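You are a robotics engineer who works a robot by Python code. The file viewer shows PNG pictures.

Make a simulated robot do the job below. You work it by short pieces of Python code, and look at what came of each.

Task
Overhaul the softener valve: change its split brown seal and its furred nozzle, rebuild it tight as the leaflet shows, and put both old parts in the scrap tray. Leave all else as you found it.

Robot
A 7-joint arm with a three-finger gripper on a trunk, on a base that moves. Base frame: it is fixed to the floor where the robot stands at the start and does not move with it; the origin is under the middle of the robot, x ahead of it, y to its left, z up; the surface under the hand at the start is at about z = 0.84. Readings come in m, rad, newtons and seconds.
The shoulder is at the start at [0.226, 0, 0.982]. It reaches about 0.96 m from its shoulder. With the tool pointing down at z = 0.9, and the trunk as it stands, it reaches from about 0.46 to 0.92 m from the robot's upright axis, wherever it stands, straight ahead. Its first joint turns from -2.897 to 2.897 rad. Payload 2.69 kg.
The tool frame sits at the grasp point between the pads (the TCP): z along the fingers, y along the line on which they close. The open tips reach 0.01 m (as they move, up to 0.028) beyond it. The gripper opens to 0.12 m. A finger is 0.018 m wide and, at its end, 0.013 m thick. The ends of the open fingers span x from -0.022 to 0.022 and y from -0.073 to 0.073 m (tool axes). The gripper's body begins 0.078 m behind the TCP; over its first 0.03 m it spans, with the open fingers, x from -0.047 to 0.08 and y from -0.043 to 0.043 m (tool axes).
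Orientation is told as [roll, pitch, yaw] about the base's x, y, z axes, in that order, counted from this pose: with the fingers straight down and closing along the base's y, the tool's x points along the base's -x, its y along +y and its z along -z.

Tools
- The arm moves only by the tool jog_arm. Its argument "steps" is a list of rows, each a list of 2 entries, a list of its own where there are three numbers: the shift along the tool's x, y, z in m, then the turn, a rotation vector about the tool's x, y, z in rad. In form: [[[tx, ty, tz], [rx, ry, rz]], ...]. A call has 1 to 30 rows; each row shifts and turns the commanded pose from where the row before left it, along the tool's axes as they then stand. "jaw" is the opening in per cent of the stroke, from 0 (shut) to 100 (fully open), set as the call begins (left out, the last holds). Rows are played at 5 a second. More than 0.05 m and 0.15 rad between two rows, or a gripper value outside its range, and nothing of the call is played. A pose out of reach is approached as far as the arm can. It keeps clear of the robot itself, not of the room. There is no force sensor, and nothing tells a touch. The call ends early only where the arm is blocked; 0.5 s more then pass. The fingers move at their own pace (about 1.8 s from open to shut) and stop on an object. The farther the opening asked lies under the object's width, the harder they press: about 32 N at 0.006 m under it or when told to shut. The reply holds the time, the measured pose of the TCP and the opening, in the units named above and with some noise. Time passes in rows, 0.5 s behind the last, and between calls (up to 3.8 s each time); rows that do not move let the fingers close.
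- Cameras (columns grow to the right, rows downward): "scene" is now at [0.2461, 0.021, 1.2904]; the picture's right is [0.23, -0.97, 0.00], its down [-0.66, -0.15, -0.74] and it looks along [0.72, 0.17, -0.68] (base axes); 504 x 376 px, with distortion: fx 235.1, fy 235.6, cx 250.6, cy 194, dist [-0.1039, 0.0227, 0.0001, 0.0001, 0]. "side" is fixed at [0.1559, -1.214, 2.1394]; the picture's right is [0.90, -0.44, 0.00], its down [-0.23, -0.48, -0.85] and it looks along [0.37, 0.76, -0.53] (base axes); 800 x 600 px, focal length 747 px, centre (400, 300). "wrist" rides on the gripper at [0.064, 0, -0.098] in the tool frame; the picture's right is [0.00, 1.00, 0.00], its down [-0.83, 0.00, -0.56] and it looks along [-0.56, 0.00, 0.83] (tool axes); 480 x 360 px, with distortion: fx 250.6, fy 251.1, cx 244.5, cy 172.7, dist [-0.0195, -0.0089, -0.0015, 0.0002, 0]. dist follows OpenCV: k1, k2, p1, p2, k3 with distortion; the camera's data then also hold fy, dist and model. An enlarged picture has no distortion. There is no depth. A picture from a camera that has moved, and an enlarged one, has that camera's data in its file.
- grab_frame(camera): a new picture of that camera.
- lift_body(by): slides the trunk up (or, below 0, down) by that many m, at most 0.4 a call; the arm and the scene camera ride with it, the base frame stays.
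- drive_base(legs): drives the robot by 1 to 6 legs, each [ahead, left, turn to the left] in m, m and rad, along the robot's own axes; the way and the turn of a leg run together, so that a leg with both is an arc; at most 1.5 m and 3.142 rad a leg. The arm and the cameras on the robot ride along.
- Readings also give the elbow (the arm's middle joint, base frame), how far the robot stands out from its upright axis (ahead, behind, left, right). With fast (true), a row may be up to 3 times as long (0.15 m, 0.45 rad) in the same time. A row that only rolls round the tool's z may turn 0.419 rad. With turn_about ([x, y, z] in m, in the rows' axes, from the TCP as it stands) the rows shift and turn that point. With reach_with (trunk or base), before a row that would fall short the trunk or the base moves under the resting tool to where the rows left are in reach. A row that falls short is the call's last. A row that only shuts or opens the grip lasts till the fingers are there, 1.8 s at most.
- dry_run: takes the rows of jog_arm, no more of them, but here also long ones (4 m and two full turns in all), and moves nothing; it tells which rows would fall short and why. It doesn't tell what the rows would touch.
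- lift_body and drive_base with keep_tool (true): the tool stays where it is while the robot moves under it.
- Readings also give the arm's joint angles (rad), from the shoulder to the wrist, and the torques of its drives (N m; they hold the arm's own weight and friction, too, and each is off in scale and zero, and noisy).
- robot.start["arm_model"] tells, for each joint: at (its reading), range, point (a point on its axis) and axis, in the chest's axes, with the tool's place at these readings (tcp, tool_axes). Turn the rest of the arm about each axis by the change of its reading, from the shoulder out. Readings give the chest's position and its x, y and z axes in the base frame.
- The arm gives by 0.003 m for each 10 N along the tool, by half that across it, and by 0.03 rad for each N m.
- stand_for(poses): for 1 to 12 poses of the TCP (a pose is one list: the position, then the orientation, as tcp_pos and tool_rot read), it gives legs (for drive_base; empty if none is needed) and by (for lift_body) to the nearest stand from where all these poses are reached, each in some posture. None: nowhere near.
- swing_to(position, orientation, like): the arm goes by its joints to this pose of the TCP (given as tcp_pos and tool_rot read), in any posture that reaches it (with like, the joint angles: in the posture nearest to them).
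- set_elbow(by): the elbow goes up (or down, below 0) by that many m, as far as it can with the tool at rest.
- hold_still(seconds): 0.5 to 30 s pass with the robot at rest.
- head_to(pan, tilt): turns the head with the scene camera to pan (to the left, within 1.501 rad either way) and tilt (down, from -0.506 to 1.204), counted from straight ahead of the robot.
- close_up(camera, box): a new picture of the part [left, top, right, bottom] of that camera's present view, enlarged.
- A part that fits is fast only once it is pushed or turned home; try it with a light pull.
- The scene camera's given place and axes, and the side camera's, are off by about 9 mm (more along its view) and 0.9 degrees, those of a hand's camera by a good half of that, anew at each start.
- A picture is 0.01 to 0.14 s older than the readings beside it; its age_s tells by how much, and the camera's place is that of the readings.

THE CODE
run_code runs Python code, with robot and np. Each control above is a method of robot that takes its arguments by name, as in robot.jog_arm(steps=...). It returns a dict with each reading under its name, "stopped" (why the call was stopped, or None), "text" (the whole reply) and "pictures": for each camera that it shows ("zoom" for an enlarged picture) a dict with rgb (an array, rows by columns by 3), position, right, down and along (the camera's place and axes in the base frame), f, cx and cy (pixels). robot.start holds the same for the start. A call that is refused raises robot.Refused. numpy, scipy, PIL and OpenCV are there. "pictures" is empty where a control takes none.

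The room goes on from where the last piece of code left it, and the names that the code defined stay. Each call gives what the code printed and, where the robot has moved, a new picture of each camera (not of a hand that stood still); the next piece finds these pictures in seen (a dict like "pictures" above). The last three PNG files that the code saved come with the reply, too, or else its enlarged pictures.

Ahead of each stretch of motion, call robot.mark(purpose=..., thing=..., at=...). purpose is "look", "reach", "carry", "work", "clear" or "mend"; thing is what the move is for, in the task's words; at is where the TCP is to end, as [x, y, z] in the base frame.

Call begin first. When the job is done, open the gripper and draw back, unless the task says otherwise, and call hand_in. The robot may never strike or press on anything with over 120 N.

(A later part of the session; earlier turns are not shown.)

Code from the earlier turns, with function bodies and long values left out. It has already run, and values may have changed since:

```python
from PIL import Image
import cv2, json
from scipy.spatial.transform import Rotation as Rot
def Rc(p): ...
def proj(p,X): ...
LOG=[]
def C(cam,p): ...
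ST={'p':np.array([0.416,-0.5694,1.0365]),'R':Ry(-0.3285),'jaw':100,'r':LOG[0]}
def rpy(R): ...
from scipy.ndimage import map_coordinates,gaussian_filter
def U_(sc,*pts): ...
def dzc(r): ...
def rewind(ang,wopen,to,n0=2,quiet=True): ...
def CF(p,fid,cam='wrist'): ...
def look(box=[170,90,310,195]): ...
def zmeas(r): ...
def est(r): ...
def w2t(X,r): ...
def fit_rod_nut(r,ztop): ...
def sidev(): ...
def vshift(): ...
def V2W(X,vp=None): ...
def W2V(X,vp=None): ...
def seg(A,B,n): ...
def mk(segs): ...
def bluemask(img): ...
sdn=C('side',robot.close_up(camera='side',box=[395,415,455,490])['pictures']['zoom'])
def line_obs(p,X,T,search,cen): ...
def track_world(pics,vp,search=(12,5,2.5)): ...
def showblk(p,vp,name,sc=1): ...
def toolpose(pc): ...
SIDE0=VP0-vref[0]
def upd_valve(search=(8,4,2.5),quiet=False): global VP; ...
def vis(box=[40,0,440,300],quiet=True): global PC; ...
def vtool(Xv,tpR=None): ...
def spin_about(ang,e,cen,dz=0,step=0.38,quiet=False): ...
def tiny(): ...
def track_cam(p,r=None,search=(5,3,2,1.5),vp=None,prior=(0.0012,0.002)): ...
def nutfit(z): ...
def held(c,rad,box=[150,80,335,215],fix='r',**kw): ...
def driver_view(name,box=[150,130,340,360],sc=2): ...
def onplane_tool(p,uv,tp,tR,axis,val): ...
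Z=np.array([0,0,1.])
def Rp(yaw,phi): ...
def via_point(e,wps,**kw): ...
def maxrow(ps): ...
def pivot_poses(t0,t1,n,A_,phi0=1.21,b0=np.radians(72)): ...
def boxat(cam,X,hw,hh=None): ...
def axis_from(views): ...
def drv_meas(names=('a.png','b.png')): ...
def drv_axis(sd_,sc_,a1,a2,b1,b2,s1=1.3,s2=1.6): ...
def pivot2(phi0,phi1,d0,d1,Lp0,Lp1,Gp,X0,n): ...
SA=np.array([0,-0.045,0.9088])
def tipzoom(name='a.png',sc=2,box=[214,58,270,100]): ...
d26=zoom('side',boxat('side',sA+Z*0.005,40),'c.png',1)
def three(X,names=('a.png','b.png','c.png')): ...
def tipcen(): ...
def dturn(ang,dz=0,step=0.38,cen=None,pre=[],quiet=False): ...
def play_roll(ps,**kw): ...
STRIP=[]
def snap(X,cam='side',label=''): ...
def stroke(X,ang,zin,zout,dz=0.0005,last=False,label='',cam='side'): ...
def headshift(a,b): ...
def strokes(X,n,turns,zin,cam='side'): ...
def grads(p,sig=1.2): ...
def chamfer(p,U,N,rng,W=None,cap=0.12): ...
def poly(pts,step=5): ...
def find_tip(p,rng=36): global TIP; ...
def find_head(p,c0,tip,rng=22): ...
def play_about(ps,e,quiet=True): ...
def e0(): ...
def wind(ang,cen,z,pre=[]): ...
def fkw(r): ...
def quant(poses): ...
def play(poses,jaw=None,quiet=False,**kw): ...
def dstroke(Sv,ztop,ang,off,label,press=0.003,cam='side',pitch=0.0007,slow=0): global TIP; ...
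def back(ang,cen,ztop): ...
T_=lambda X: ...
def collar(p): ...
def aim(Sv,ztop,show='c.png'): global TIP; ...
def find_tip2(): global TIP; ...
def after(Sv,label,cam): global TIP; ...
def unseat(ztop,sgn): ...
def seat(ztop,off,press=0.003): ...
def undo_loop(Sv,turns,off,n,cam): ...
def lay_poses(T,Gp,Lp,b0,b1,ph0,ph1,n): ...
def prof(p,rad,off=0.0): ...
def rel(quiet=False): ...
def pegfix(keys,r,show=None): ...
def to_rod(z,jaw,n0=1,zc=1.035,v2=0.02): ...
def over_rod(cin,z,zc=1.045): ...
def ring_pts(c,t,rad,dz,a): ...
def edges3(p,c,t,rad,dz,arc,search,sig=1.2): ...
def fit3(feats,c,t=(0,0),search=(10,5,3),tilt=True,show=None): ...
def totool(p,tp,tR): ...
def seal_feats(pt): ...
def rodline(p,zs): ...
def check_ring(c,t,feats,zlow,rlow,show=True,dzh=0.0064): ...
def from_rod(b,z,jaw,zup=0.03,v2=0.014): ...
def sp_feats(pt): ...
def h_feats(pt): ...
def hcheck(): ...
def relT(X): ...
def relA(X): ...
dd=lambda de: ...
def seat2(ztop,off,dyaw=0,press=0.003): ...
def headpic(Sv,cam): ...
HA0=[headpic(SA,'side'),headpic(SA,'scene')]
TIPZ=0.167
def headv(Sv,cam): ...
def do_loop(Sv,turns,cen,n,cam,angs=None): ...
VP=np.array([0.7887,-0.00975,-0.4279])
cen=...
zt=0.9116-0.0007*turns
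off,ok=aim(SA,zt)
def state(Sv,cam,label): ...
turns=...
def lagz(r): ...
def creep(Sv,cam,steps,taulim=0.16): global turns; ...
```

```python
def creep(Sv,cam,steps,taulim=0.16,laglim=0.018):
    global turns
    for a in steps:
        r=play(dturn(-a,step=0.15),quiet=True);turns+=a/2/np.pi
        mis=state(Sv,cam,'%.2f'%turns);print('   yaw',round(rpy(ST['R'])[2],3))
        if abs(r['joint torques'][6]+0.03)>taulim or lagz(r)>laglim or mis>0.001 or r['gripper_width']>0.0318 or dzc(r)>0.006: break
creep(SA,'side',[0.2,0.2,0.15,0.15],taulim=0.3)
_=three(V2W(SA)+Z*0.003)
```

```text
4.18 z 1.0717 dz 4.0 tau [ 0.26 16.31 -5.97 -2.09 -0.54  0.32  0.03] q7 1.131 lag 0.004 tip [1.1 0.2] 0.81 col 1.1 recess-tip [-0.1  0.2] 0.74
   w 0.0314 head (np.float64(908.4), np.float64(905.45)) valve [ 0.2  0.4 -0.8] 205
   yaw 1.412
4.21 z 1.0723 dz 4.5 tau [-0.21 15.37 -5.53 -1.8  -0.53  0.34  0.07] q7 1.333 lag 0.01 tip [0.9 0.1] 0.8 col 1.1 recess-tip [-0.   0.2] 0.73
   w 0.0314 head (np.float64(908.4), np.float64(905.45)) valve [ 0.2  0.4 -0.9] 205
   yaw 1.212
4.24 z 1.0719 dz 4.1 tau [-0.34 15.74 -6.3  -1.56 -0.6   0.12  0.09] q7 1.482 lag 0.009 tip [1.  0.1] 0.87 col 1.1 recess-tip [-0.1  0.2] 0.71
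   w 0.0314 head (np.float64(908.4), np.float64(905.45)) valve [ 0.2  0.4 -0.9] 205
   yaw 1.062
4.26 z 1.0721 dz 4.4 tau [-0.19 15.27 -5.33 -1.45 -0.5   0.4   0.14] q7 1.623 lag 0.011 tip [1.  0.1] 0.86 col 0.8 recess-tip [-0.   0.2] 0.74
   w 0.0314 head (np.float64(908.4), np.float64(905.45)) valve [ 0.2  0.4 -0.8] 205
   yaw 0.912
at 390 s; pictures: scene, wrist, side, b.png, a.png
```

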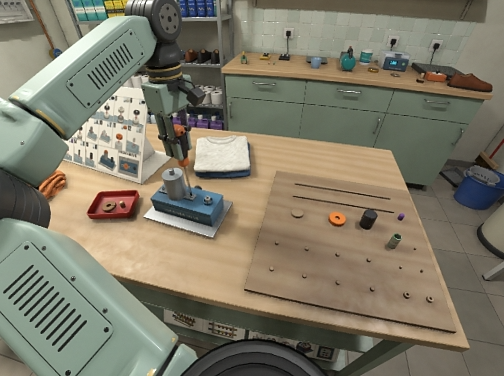

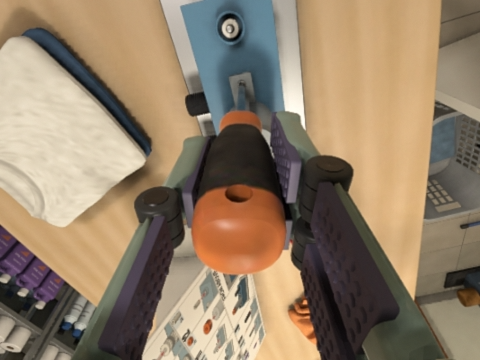

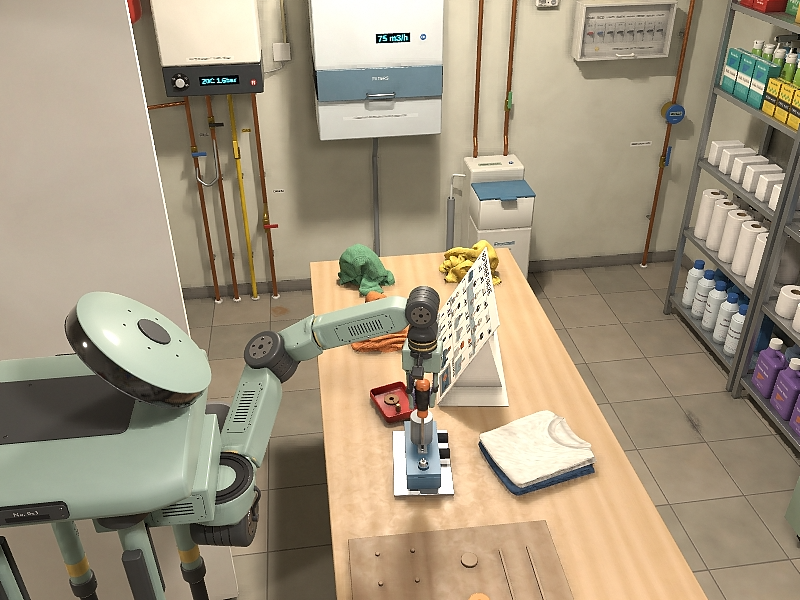

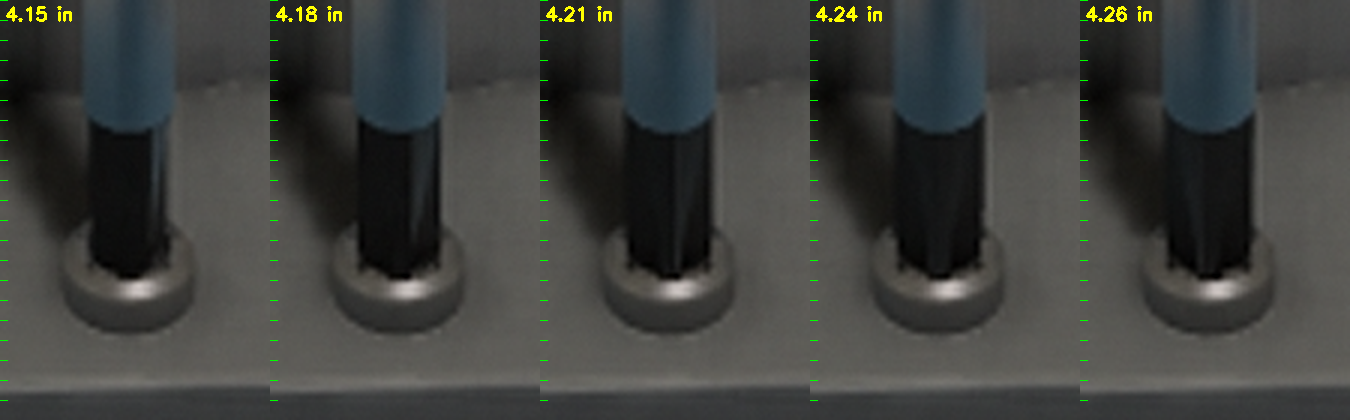

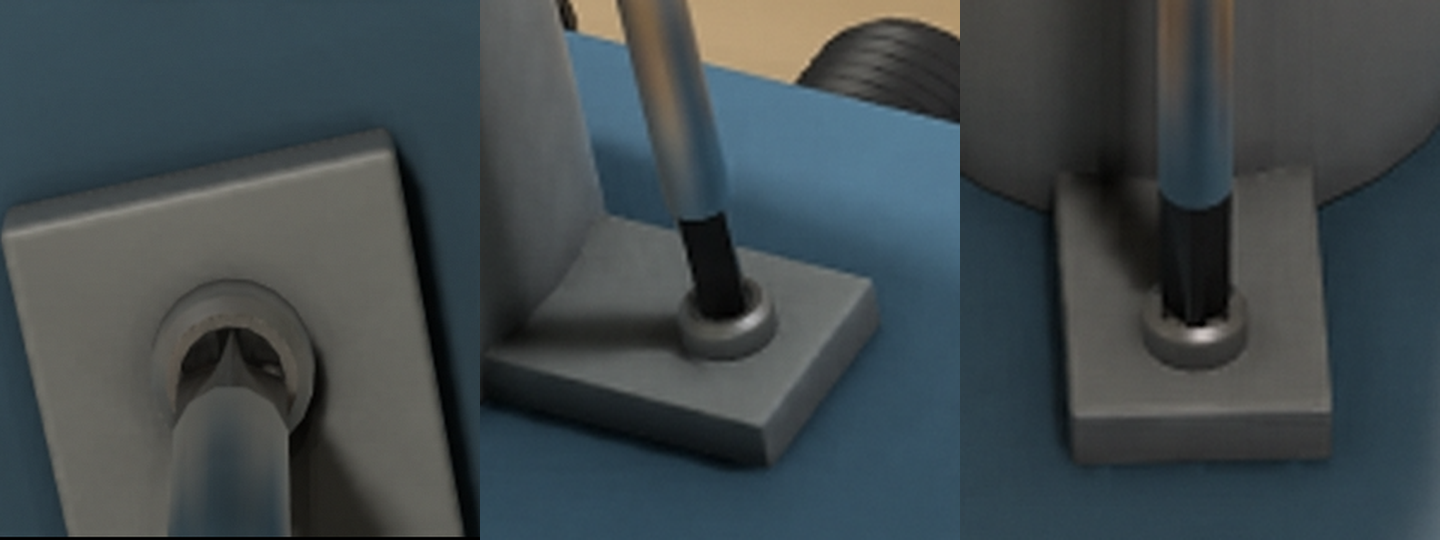

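```python
for i in list(range(61,71))+[81,82,84]:
    rr=LOG[i];print(i,round(rpy(rr['cmd'][1])[2],3),'tau7',rr['joint torques'][6],'lag',round(Rot.from_matrix(est(rr)[1]@rr['cmd'][1].T).as_rotvec()[2],3),'dz',round((zmeas(rr)-rr['cmd'][0][2])*1000,1))
print([ (rr['joint torques'][6]) for rr in LOG[-24:]])
ims=[]
for k in range(6): ims.append(robot.close_up(camera='wrist',box=[228,72,256,93])['pictures']['zoom']['rgb'].astype(float))
im=np.mean(ims,0);im=255*np.clip((im-10)/130,0,1)**0.7
Image.fromarray(im.astype(np.uint8)).resize((1200,900),Image.BICUBIC).save('a.png')
ts=[robot.grab_frame(camera='wrist') for k in range(8)];print([t_.get('joint torques',[None]*7)[6] for t_ in ts])
```

```text
61 1.143 tau7 -0.05 lag -0.001 dz 0.2
62 1.143 tau7 0.05 lag 0.0 dz 0.6
63 2.043 tau7 0.01 lag -0.007 dz 4.3
64 -0.821 tau7 -0.01 lag -0.008 dz 2.7
65 0.75 tau7 -0.07 lag -0.001 dz 0.8
66 -0.821 tau7 -0.07 lag -0.003 dz 3.3
67 0.75 tau7 -0.09 lag -0.004 dz 0.5
68 -0.821 tau7 -0.1 lag -0.007 dz 3.5
69 0.75 tau7 0.03 lag -0.002 dz -1.5
70 -0.821 tau7 -0.05 lag -0.005 dz 2.8
81 1.142 tau7 0.02 lag -0.001 dz 0.8
82 -0.591 tau7 -0.04 lag -0.008 dz 4.4
84 -0.591 tau7 -0.01 lag -0.009 dz 1.3
[-0.07, -0.04, 0.0, -0.02, -0.01, -0.03, -0.03, 0.05, 0.01, -0.01, -0.06, 0.01, -0.01, -0.02, -0.03, -0.04, -0.02, 0.03, 0.06, 0.11, 0.03, 0.07, 0.09, 0.14]
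[None, None, None, None, None, None, None, None]
at 390 s; pictures: a.png
```

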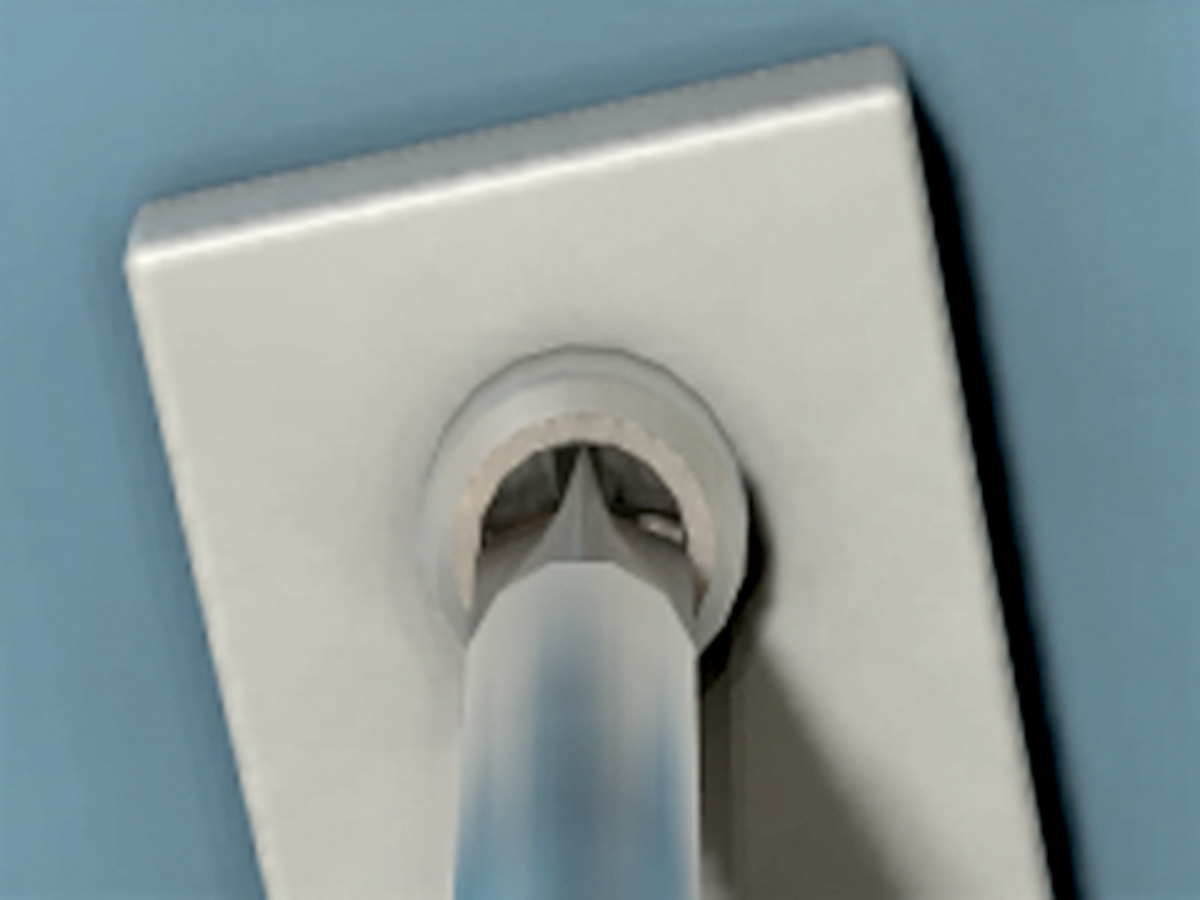

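```python
def prof_(im,x0,x1,y0,y1): return im[y0:y1,x0:x1].astype(float).sum(2).mean(1)
for im in STRIP:
    g=im.astype(float).sum(2);R_=g[235:310,115:165];w=np.clip(R_-(R_.max()-120),0,None);yy=(w.sum(1)@np.arange(235,310))/w.sum()
    pj=prof_(im,115,140,80,160);gj=np.clip(-np.gradient(gaussian_filter(pj,1.5)),0,None)**3;yj=gj@np.arange(80,160)/gj.sum()
    pe_=prof_(im,60,200,370,410);ge=np.clip(-np.gradient(gaussian_filter(pe_,1.5)),0,None)**3;ye=ge@np.arange(370,410)/ge.sum()
    print(round(yy-ye,2),round(yj-ye,2),round(ye,2))
tiny()
```

```text
-137.38 -241.92 388.52
-130.75 -285.61 388.63
-123.29 -279.14 388.67
-115.41 -272.7 388.0
-108.68 -265.82 388.03
-102.88 -259.89 388.09
-100.55 -255.9 388.04
-100.11 -255.79 388.0
-99.79 -255.87 388.05
-100.07 -258.27 388.14
-99.88 -255.81 388.27
-100.08 -256.03 388.5
-99.97 -256.14 388.6
-99.99 -256.68 388.92
-100.1 -256.95 389.13
-100.11 -256.56 389.26
-100.13 -256.88 389.4
-100.3 -257.16 389.57
at 390 s; pictures: z.png
```

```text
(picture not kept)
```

```python
def crosspic(name='c.png'):
    im=np.mean([robot.close_up(camera='wrist',box=[230,75,254,93])['pictures']['zoom']['rgb'].astype(float) for k in range(4)],0);im=255*np.clip((im-10)/130,0,1)**0.65
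    im=cv2.resize(im.astype(np.uint8),(800,600),interpolation=cv2.INTER_CUBIC)
    if name: Image.fromarray(im).save(name)
    return im
def fine(im):
    g=im.astype(float).sum(2);R_=g[235:310,115:165];w=np.clip(R_-(R_.max()-120),0,None);yy=(w.sum(1)@np.arange(235,310))/w.sum()
    pj=prof_(im,115,140,80,160);gj=np.clip(-np.gradient(gaussian_filter(pj,1.5)),0,None)**3;yj=gj@np.arange(80,160)/gj.sum()
    pe_=prof_(im,60,200,370,410);ge=np.clip(-np.gradient(gaussian_filter(pe_,1.5)),0,None)**3;ye=ge@np.arange(370,410)/ge.sum()
    print('   px head',round(yy,2),'driver',round(yj,2),'tab',round(ye,2))
i0=crosspic(None);fine(STRIP[-1])
creep(SA,'side',[0.35],taulim=0.3);fine(STRIP[-1])
Image.fromarray(np.hstack([i0,crosspic(None)])).save('a.png')
```

```text
px head 289.28 driver 132.41 tab 389.57
4.31 z 1.0716 dz 3.8 tau [-0.46 15.97 -5.84 -1.54 -0.31  0.38  0.1 ] q7 1.986 lag 0.006 tip [0.8 0.1] 0.82 col 0.8 recess-tip [-0.1  0.2] 0.73
   w 0.0314 head (np.float64(908.4), np.float64(905.3)) valve [ 0.2  0.4 -0.8] 204
   yaw 0.562
   px head 289.43 driver 132.45 tab 389.97
at 390 s; pictures: scene, wrist, side, b.png, a.png
```

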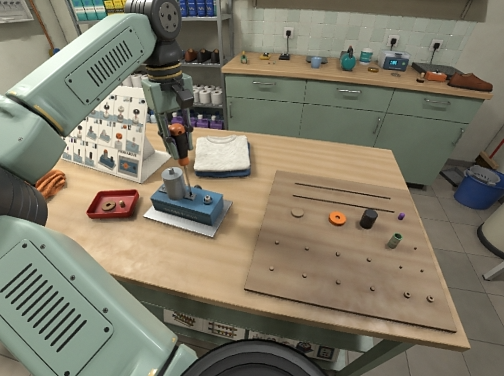

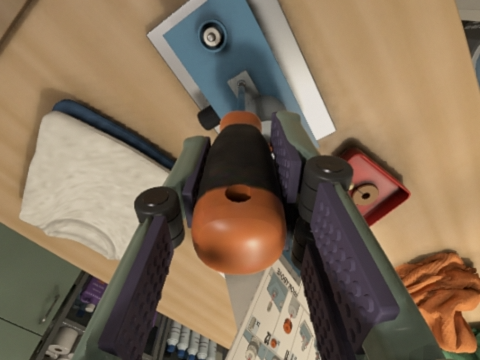

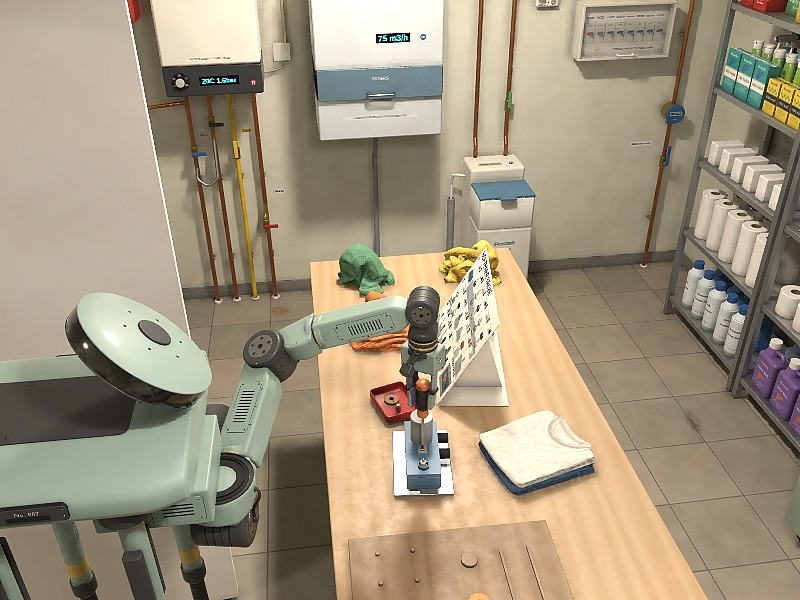

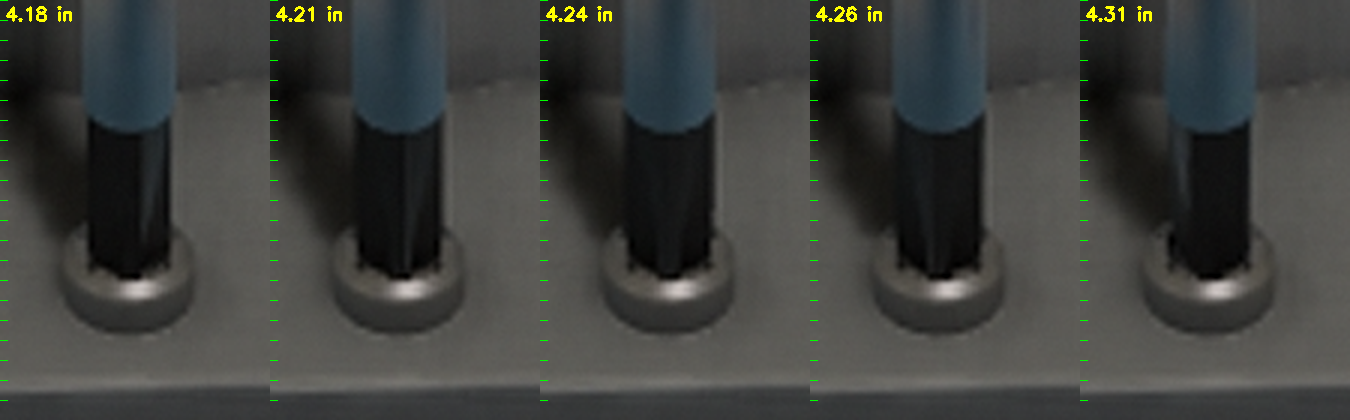

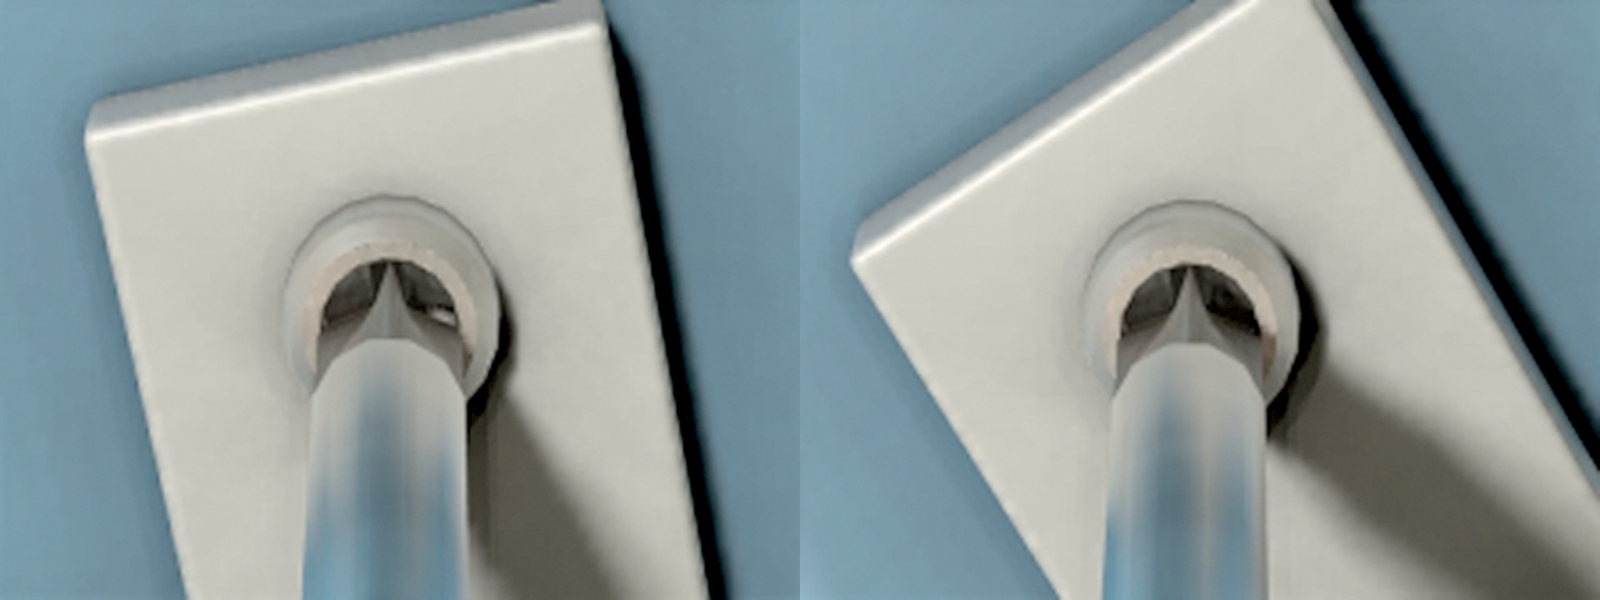

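```python
pics=[]
def walk(n,v,d=0):
    if isinstance(v,dict) and 'rgb' in v and 'position' in v: pics.append((n,v))
    elif d<2 and isinstance(v,(list,tuple)) and len(v)<40:
        for i,x in enumerate(v): walk('%s[%d]'%(n,i),x,d+1)
    elif d<2 and isinstance(v,dict) and len(v)<40:
        for k,x in v.items(): walk('%s[%r]'%(n,k),x,d+1)
for n,v in list(globals().items()):
    if not n.startswith('__') and n not in('pics','LOG','robot'): walk(n,v)
for n,v in pics:
    try:
        u=proj(v,V2W(SA))[0];H,W=v['rgb'].shape[:2]
        if 0<u[0]<W and 0<u[1]<H and v['f']/np.linalg.norm(v['position']-V2W(SA))>1500: print(n,v['rgb'].shape,np.round(v['position'],2),round(v['f']),np.round(u))
    except Exception as e: pass
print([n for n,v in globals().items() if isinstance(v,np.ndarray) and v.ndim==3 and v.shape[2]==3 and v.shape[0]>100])
```

```text
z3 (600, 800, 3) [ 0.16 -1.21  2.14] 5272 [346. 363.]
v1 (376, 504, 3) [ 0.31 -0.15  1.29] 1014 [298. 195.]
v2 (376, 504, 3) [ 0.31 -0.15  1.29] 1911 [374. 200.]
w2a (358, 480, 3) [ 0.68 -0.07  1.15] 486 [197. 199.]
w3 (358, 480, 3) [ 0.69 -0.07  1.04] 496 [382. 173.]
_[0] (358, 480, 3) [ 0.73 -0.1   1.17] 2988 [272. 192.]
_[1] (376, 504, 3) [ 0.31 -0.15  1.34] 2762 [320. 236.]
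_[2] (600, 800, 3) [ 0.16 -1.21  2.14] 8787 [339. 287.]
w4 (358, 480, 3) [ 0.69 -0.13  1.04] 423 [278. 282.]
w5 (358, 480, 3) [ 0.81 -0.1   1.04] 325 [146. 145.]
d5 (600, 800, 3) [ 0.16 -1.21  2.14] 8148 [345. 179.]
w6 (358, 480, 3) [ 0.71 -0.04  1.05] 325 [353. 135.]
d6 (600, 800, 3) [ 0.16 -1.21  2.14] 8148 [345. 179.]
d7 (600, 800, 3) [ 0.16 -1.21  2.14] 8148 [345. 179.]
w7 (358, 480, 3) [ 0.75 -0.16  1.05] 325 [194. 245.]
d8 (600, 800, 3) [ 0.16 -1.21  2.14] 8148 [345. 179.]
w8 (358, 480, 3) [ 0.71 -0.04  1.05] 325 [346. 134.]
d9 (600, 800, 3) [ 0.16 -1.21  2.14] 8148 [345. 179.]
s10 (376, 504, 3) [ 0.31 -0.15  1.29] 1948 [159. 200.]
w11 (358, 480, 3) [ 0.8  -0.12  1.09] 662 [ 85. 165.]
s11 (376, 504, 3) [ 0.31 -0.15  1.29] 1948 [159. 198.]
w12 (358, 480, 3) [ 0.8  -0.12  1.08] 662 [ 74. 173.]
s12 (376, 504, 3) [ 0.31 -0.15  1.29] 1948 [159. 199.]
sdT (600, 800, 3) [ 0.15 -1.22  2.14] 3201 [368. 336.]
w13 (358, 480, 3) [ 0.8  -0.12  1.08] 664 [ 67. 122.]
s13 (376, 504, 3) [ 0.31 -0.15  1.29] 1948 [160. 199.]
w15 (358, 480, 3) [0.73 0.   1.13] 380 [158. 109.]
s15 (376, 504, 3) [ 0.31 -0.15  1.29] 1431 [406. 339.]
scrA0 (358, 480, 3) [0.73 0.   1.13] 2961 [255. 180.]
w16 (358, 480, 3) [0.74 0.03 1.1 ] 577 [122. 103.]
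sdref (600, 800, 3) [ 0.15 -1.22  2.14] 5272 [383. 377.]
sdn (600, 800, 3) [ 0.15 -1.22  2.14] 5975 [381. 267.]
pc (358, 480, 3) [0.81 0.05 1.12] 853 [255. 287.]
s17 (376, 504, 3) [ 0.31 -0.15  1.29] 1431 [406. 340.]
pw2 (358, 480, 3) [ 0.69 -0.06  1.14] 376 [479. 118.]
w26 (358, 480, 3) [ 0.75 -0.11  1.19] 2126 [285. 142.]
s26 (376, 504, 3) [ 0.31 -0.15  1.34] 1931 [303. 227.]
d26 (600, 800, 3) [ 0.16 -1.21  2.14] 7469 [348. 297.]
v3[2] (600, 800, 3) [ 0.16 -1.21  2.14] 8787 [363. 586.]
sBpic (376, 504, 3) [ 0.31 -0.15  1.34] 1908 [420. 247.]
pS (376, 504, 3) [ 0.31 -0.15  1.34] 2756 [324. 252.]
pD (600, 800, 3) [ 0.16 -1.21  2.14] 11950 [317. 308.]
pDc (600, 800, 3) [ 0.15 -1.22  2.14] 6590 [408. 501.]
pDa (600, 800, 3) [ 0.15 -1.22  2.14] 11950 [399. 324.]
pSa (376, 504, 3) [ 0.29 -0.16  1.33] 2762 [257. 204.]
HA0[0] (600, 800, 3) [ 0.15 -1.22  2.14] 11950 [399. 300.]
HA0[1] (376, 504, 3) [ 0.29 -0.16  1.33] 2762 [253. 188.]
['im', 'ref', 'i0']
at 390 s; pictures: none, as the robot has not moved
```

```python
def native(p,raw0):
    """resample an enlarged side picture on a fixed fine grid of the camera's own rays"""
    xs=(np.arange(300)-150)/16000+X0n[0];ys=(np.arange(480)-200)/16000+X0n[1]
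    mx,my=np.meshgrid(xs*p['f']+p['cx'],ys*p.get('fy',p['f'])+p['cy']);return cv2.remap(p['rgb'],mx.astype(np.float32),my.astype(np.float32),cv2.INTER_CUBIC)
now=robot.close_up(camera='side',box=boxat('side',V2W(SA),30))['pictures']['zoom'];nc=C('side',now);Xc_=(V2W(SA)-nc['position'])@Rc(nc);X0n=Xc_[:2]/Xc_[2]
ims=[native(p,0) for p in (sdn,d26,HA0[0],now)]
for im in ims:
    g=im.astype(float).sum(2);Rg=g[190:250,140:185];w=np.clip(Rg-(Rg.max()-110),0,None);yy=(w.sum(1)@np.arange(190,250))/w.sum()
    def edge(x0,x1,y0,y1,sg=-1):
        pe_=prof_(im,x0,x1,y0,y1);ge=np.clip(sg*np.gradient(gaussian_filter(pe_,1.5)),0,None)**3;return round(ge@np.arange(y0,y1)/ge.sum(),2)
    print('highlight',round(yy,2),'tab edge',edge(90,210,290,325),'tab foot',edge(90,210,335,365))
Image.fromarray(np.hstack(ims)).resize((1800,720),Image.BICUBIC).save('a.png');print('px per mm up',16000/1763*0.746)
```

```text
code178:10: RuntimeWarning: invalid value encountered in scalar divide
  pe_=prof_(im,x0,x1,y0,y1);ge=np.clip(sg*np.gradient(gaussian_filter(pe_,1.5)),0,None)**3;return round(ge@np.arange(y0,y1)/ge.sum(),2)
highlight 225.35 tab edge 292.69 tab foot nan
highlight 226.0 tab edge 292.25 tab foot nan
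highlight 207.74 tab edge 311.02 tab foot nan
highlight 227.63 tab edge 297.56 tab foot nan
px per mm up 6.770277935337492
at 390 s; pictures: a.png
```

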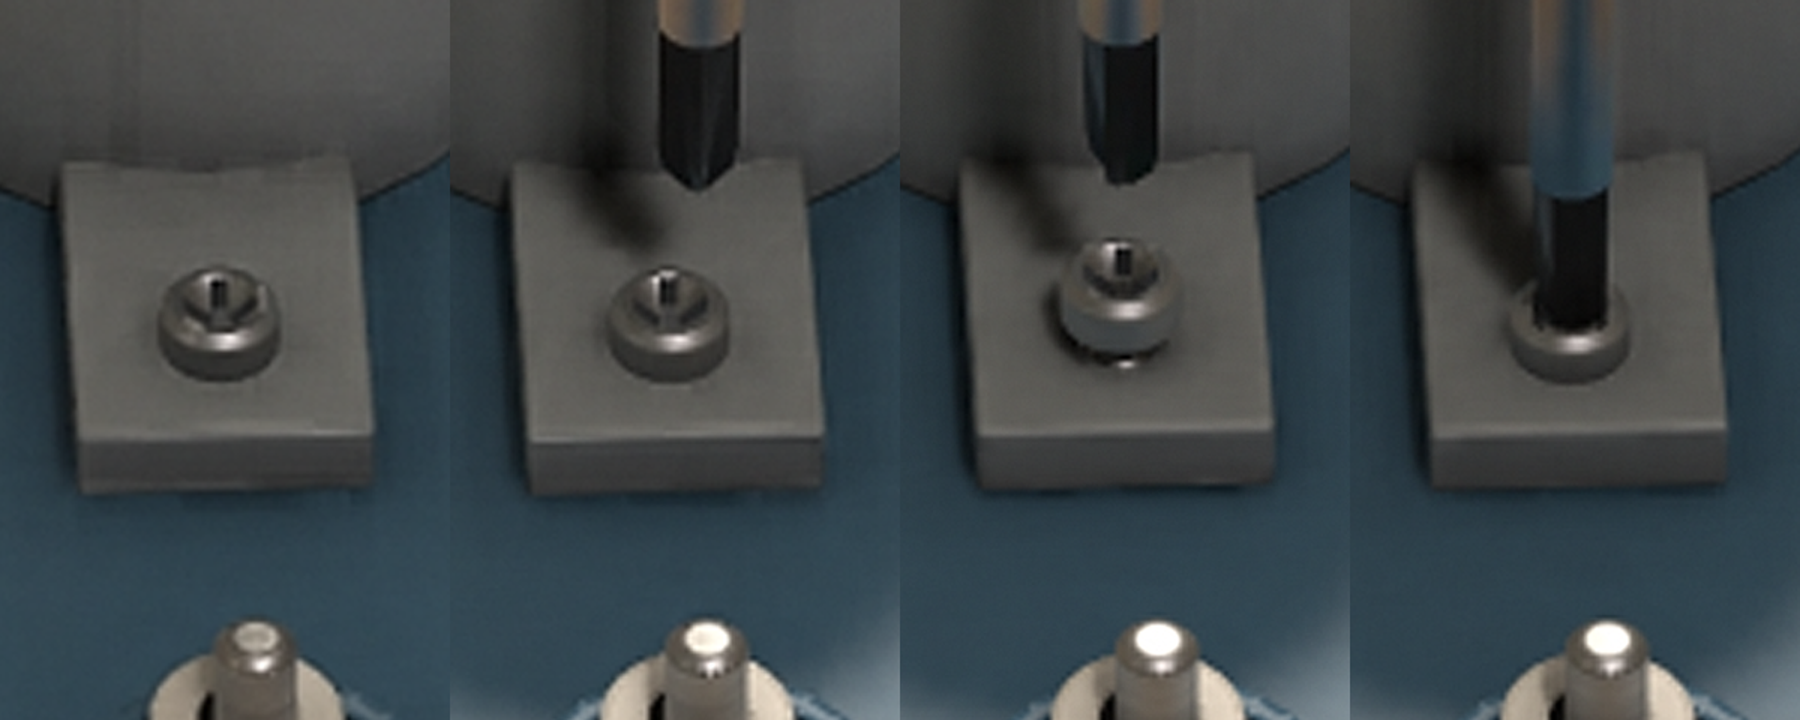

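```python
out=[]
for k in range(4):
    d=robot.dry_run(steps=[[[0,0,0],[0,0,0]]]);out.append({k_:v for k_,v in d.items() if k_ in('joint torques','time_s')})
print(out,list(d.keys()))
tiny()
```

```text
[{}, {}, {}, {}] ['stopped', 'text', 'every row is in reach', 'pictures']
at 390 s; pictures: scene, wrist, side, z.png
```

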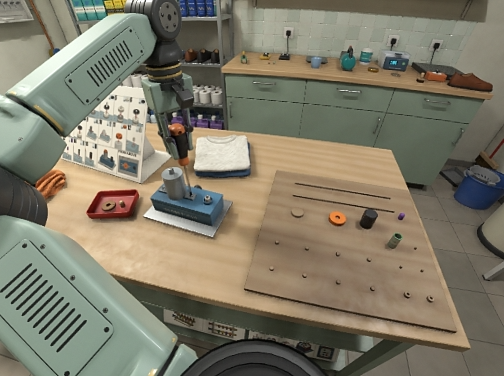

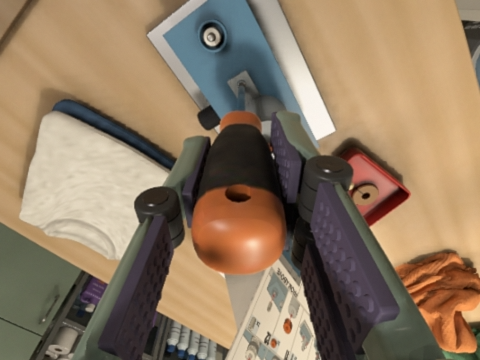

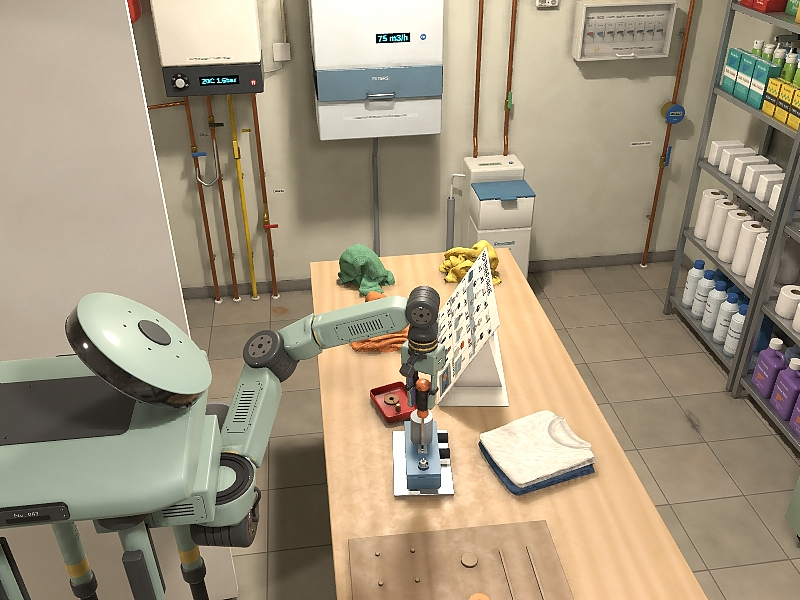

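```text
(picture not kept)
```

```python
for k in range(2):
    creep(SA,'side',[0.35],taulim=0.3);fine(STRIP[-1])
    if ST['r']['joint torques'][6]>0.27 or lagz(ST['r'])>0.018: break
crosspic('a.png');None
```

```text
4.37 z 1.0714 dz 3.6 tau [ 0.5  16.15 -6.09 -1.81 -0.05  0.15  0.11] q7 2.332 lag 0.008 tip [0.7 0.1] 0.8 col 0.5 recess-tip [-0.  -0.1] 0.84
   w 0.0314 head (np.float64(908.4), np.float64(905.45)) valve [ 0.2  0.4 -0.9] 204
   yaw 0.212
   px head 289.72 driver 132.56 tab 390.17
4.43 z 1.072 dz 4.2 tau [-0.47 16.65 -6.2  -1.72 -0.02 -0.22  0.2 ] q7 2.663 lag 0.014 tip [0.8 0.1] 0.79 col 0.2 recess-tip [-0.2 -0.1] 0.92
   w 0.0314 head (np.float64(908.4), np.float64(905.25)) valve [ 0.2  0.4 -0.9] 204
   yaw -0.138
   px head 289.9 driver 132.76 tab 390.22
at 392 s; pictures: scene, wrist, side, b.png, a.png
```

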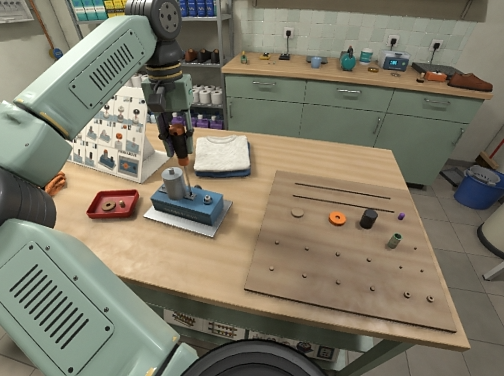

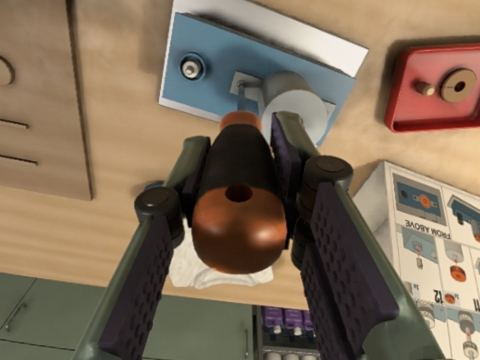

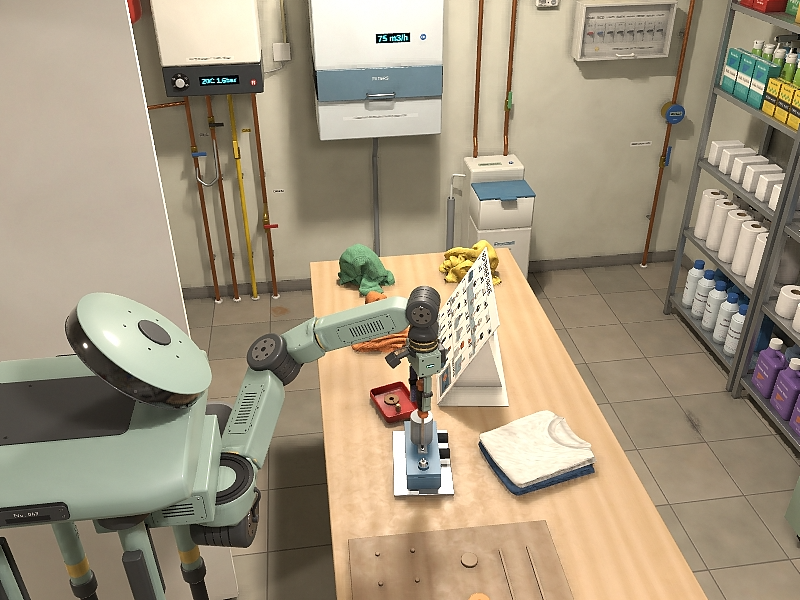

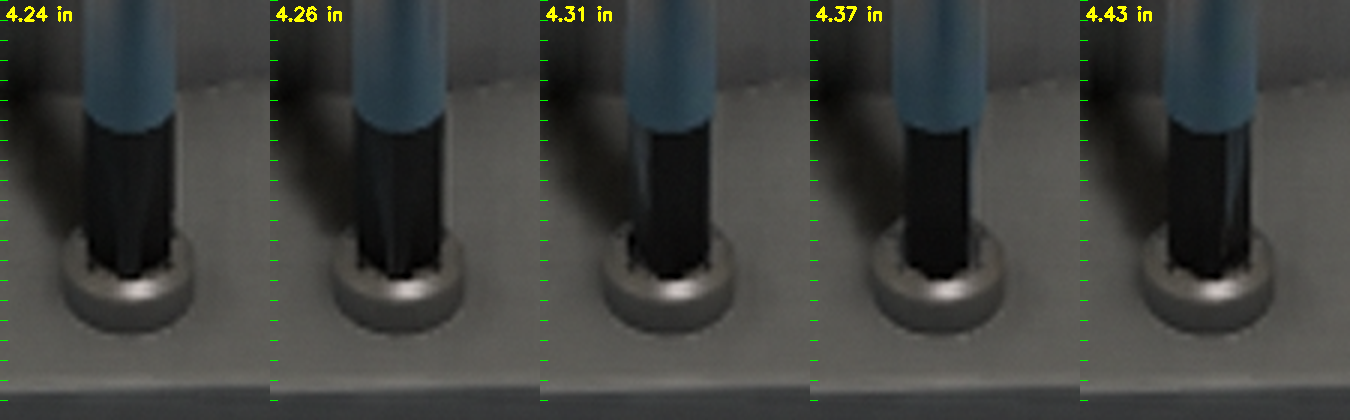

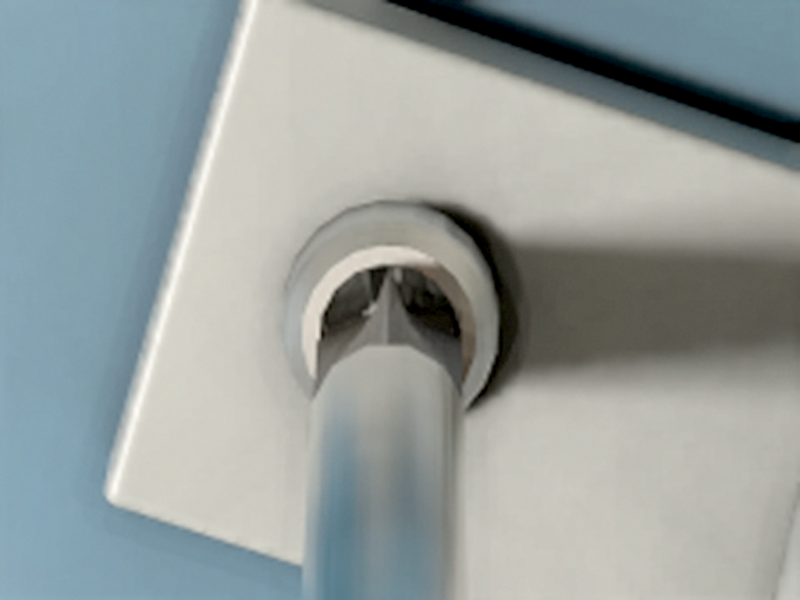

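```python
i0=crosspic(None)
r=play(dturn(0.12,step=0.06),quiet=True)
state(SA,'side','back');fine(STRIP[-1])
Image.fromarray(np.hstack([i0,crosspic(None)])).save('a.png')
```

```text
back z 1.0718 dz 4.0 tau [-0.24 16.31 -4.99 -1.53 -0.1   0.18 -0.1 ] q7 2.564 lag -0.003 tip [0.8 0.1] 0.79 col 0.2 recess-tip [-0.1 -0.1] 0.92
   w 0.0314 head (np.float64(908.4), np.float64(905.25)) valve [ 0.2  0.4 -0.9] 204
   px head 289.87 driver 132.57 tab 390.41
at 393 s; pictures: scene, wrist, side, b.png, a.png
```

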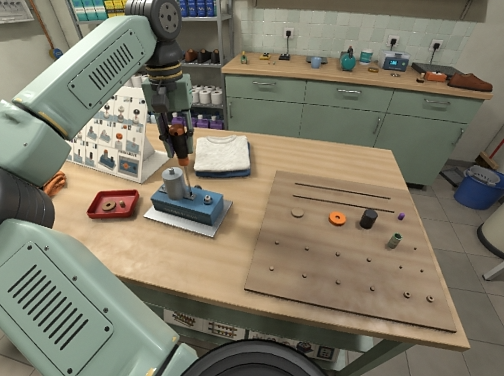

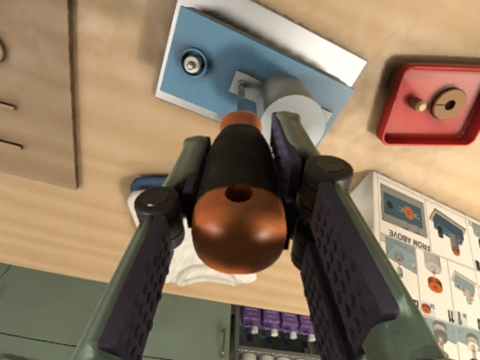

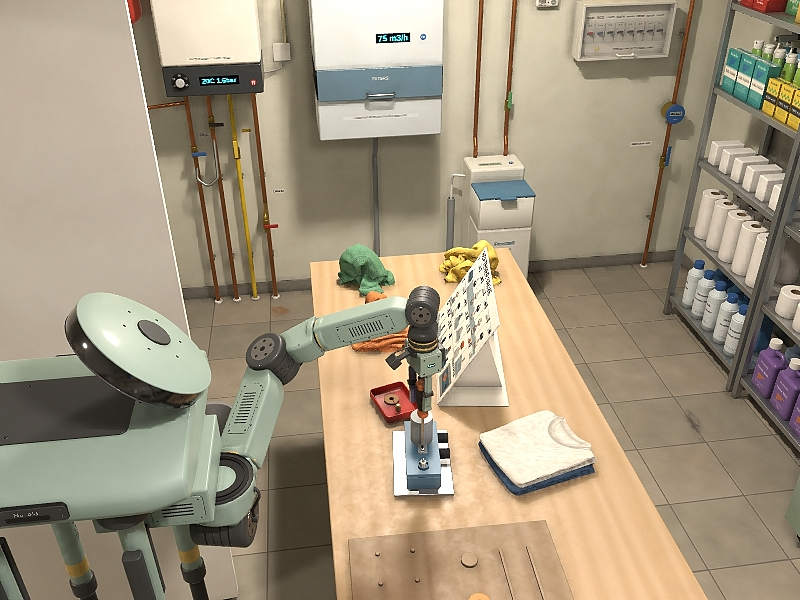

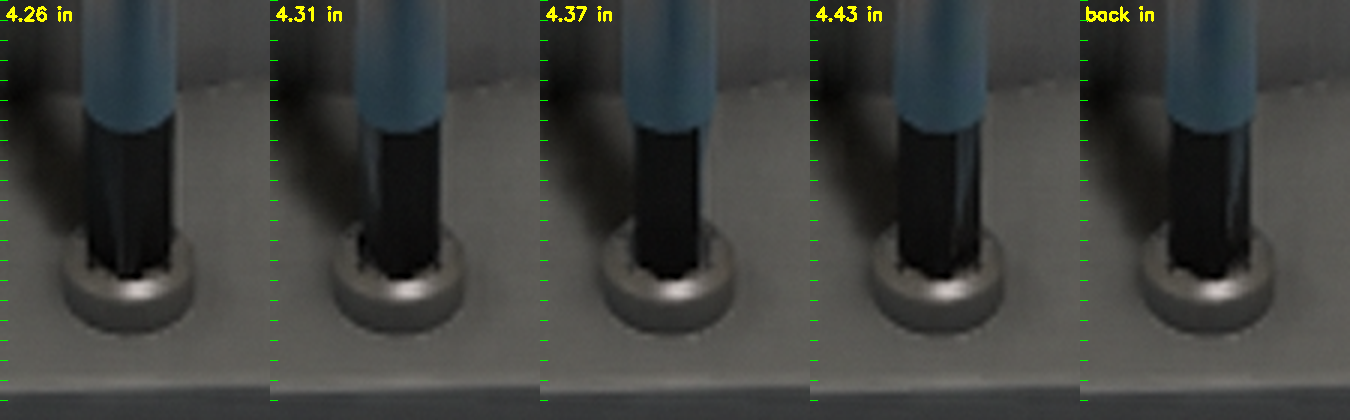

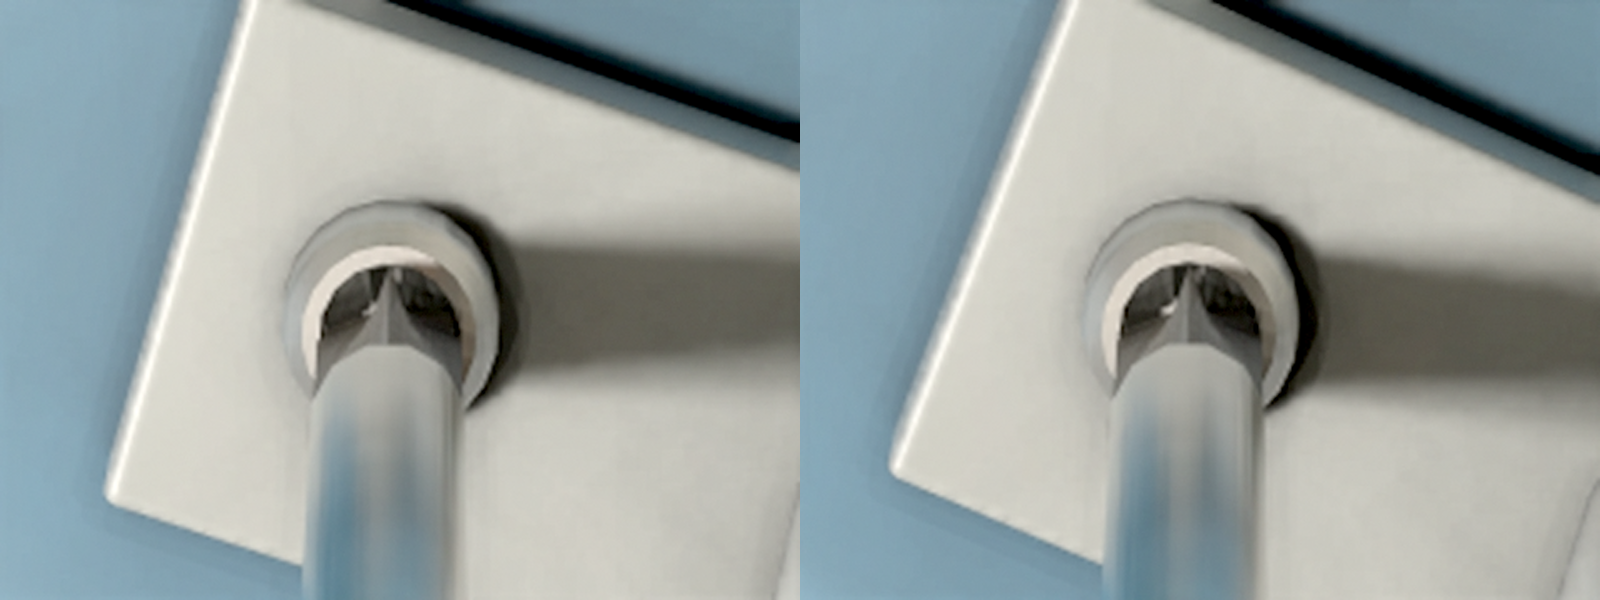

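```python
zt=0.9085;cen=tipcen()
R_=ST['R']@Rot.from_rotvec([0,0,0.04]).as_matrix();xy=ST['p'][:2];z0=ST['p'][2]
pre=[(np.r_[xy,z0+0.0035],R_),(np.r_[xy,z0+0.0065],R_),(np.r_[xy,z0+0.0095],R_),(np.r_[xy,zt+TIPZ+0.005],R_)]
r=play(wind(3*np.pi/2,cen,zt+TIPZ+0.005,pre=pre),quiet=True);print('yaw',rpy(ST['R'])[2]+2*np.pi)
off,ok=aim(SA,zt,show='a.png');snap(V2W(SA)+Z*0.003,'side','out');fine(STRIP[-1]);print(off*1000,ok)
```

```text
yaw 4.654834543348042
   tip [0.6 0.1] 0.9 0.84 (collar says 1.1) recess [-0.3  0.1] 0.99 0.84 block says [ 0.5 -0.1]
   px head 290.11 driver 154.35 tab 390.21
[-0.8925 -0.0207  6.43  ] True
at 397 s; pictures: scene, wrist, side, a.png, b.png
```

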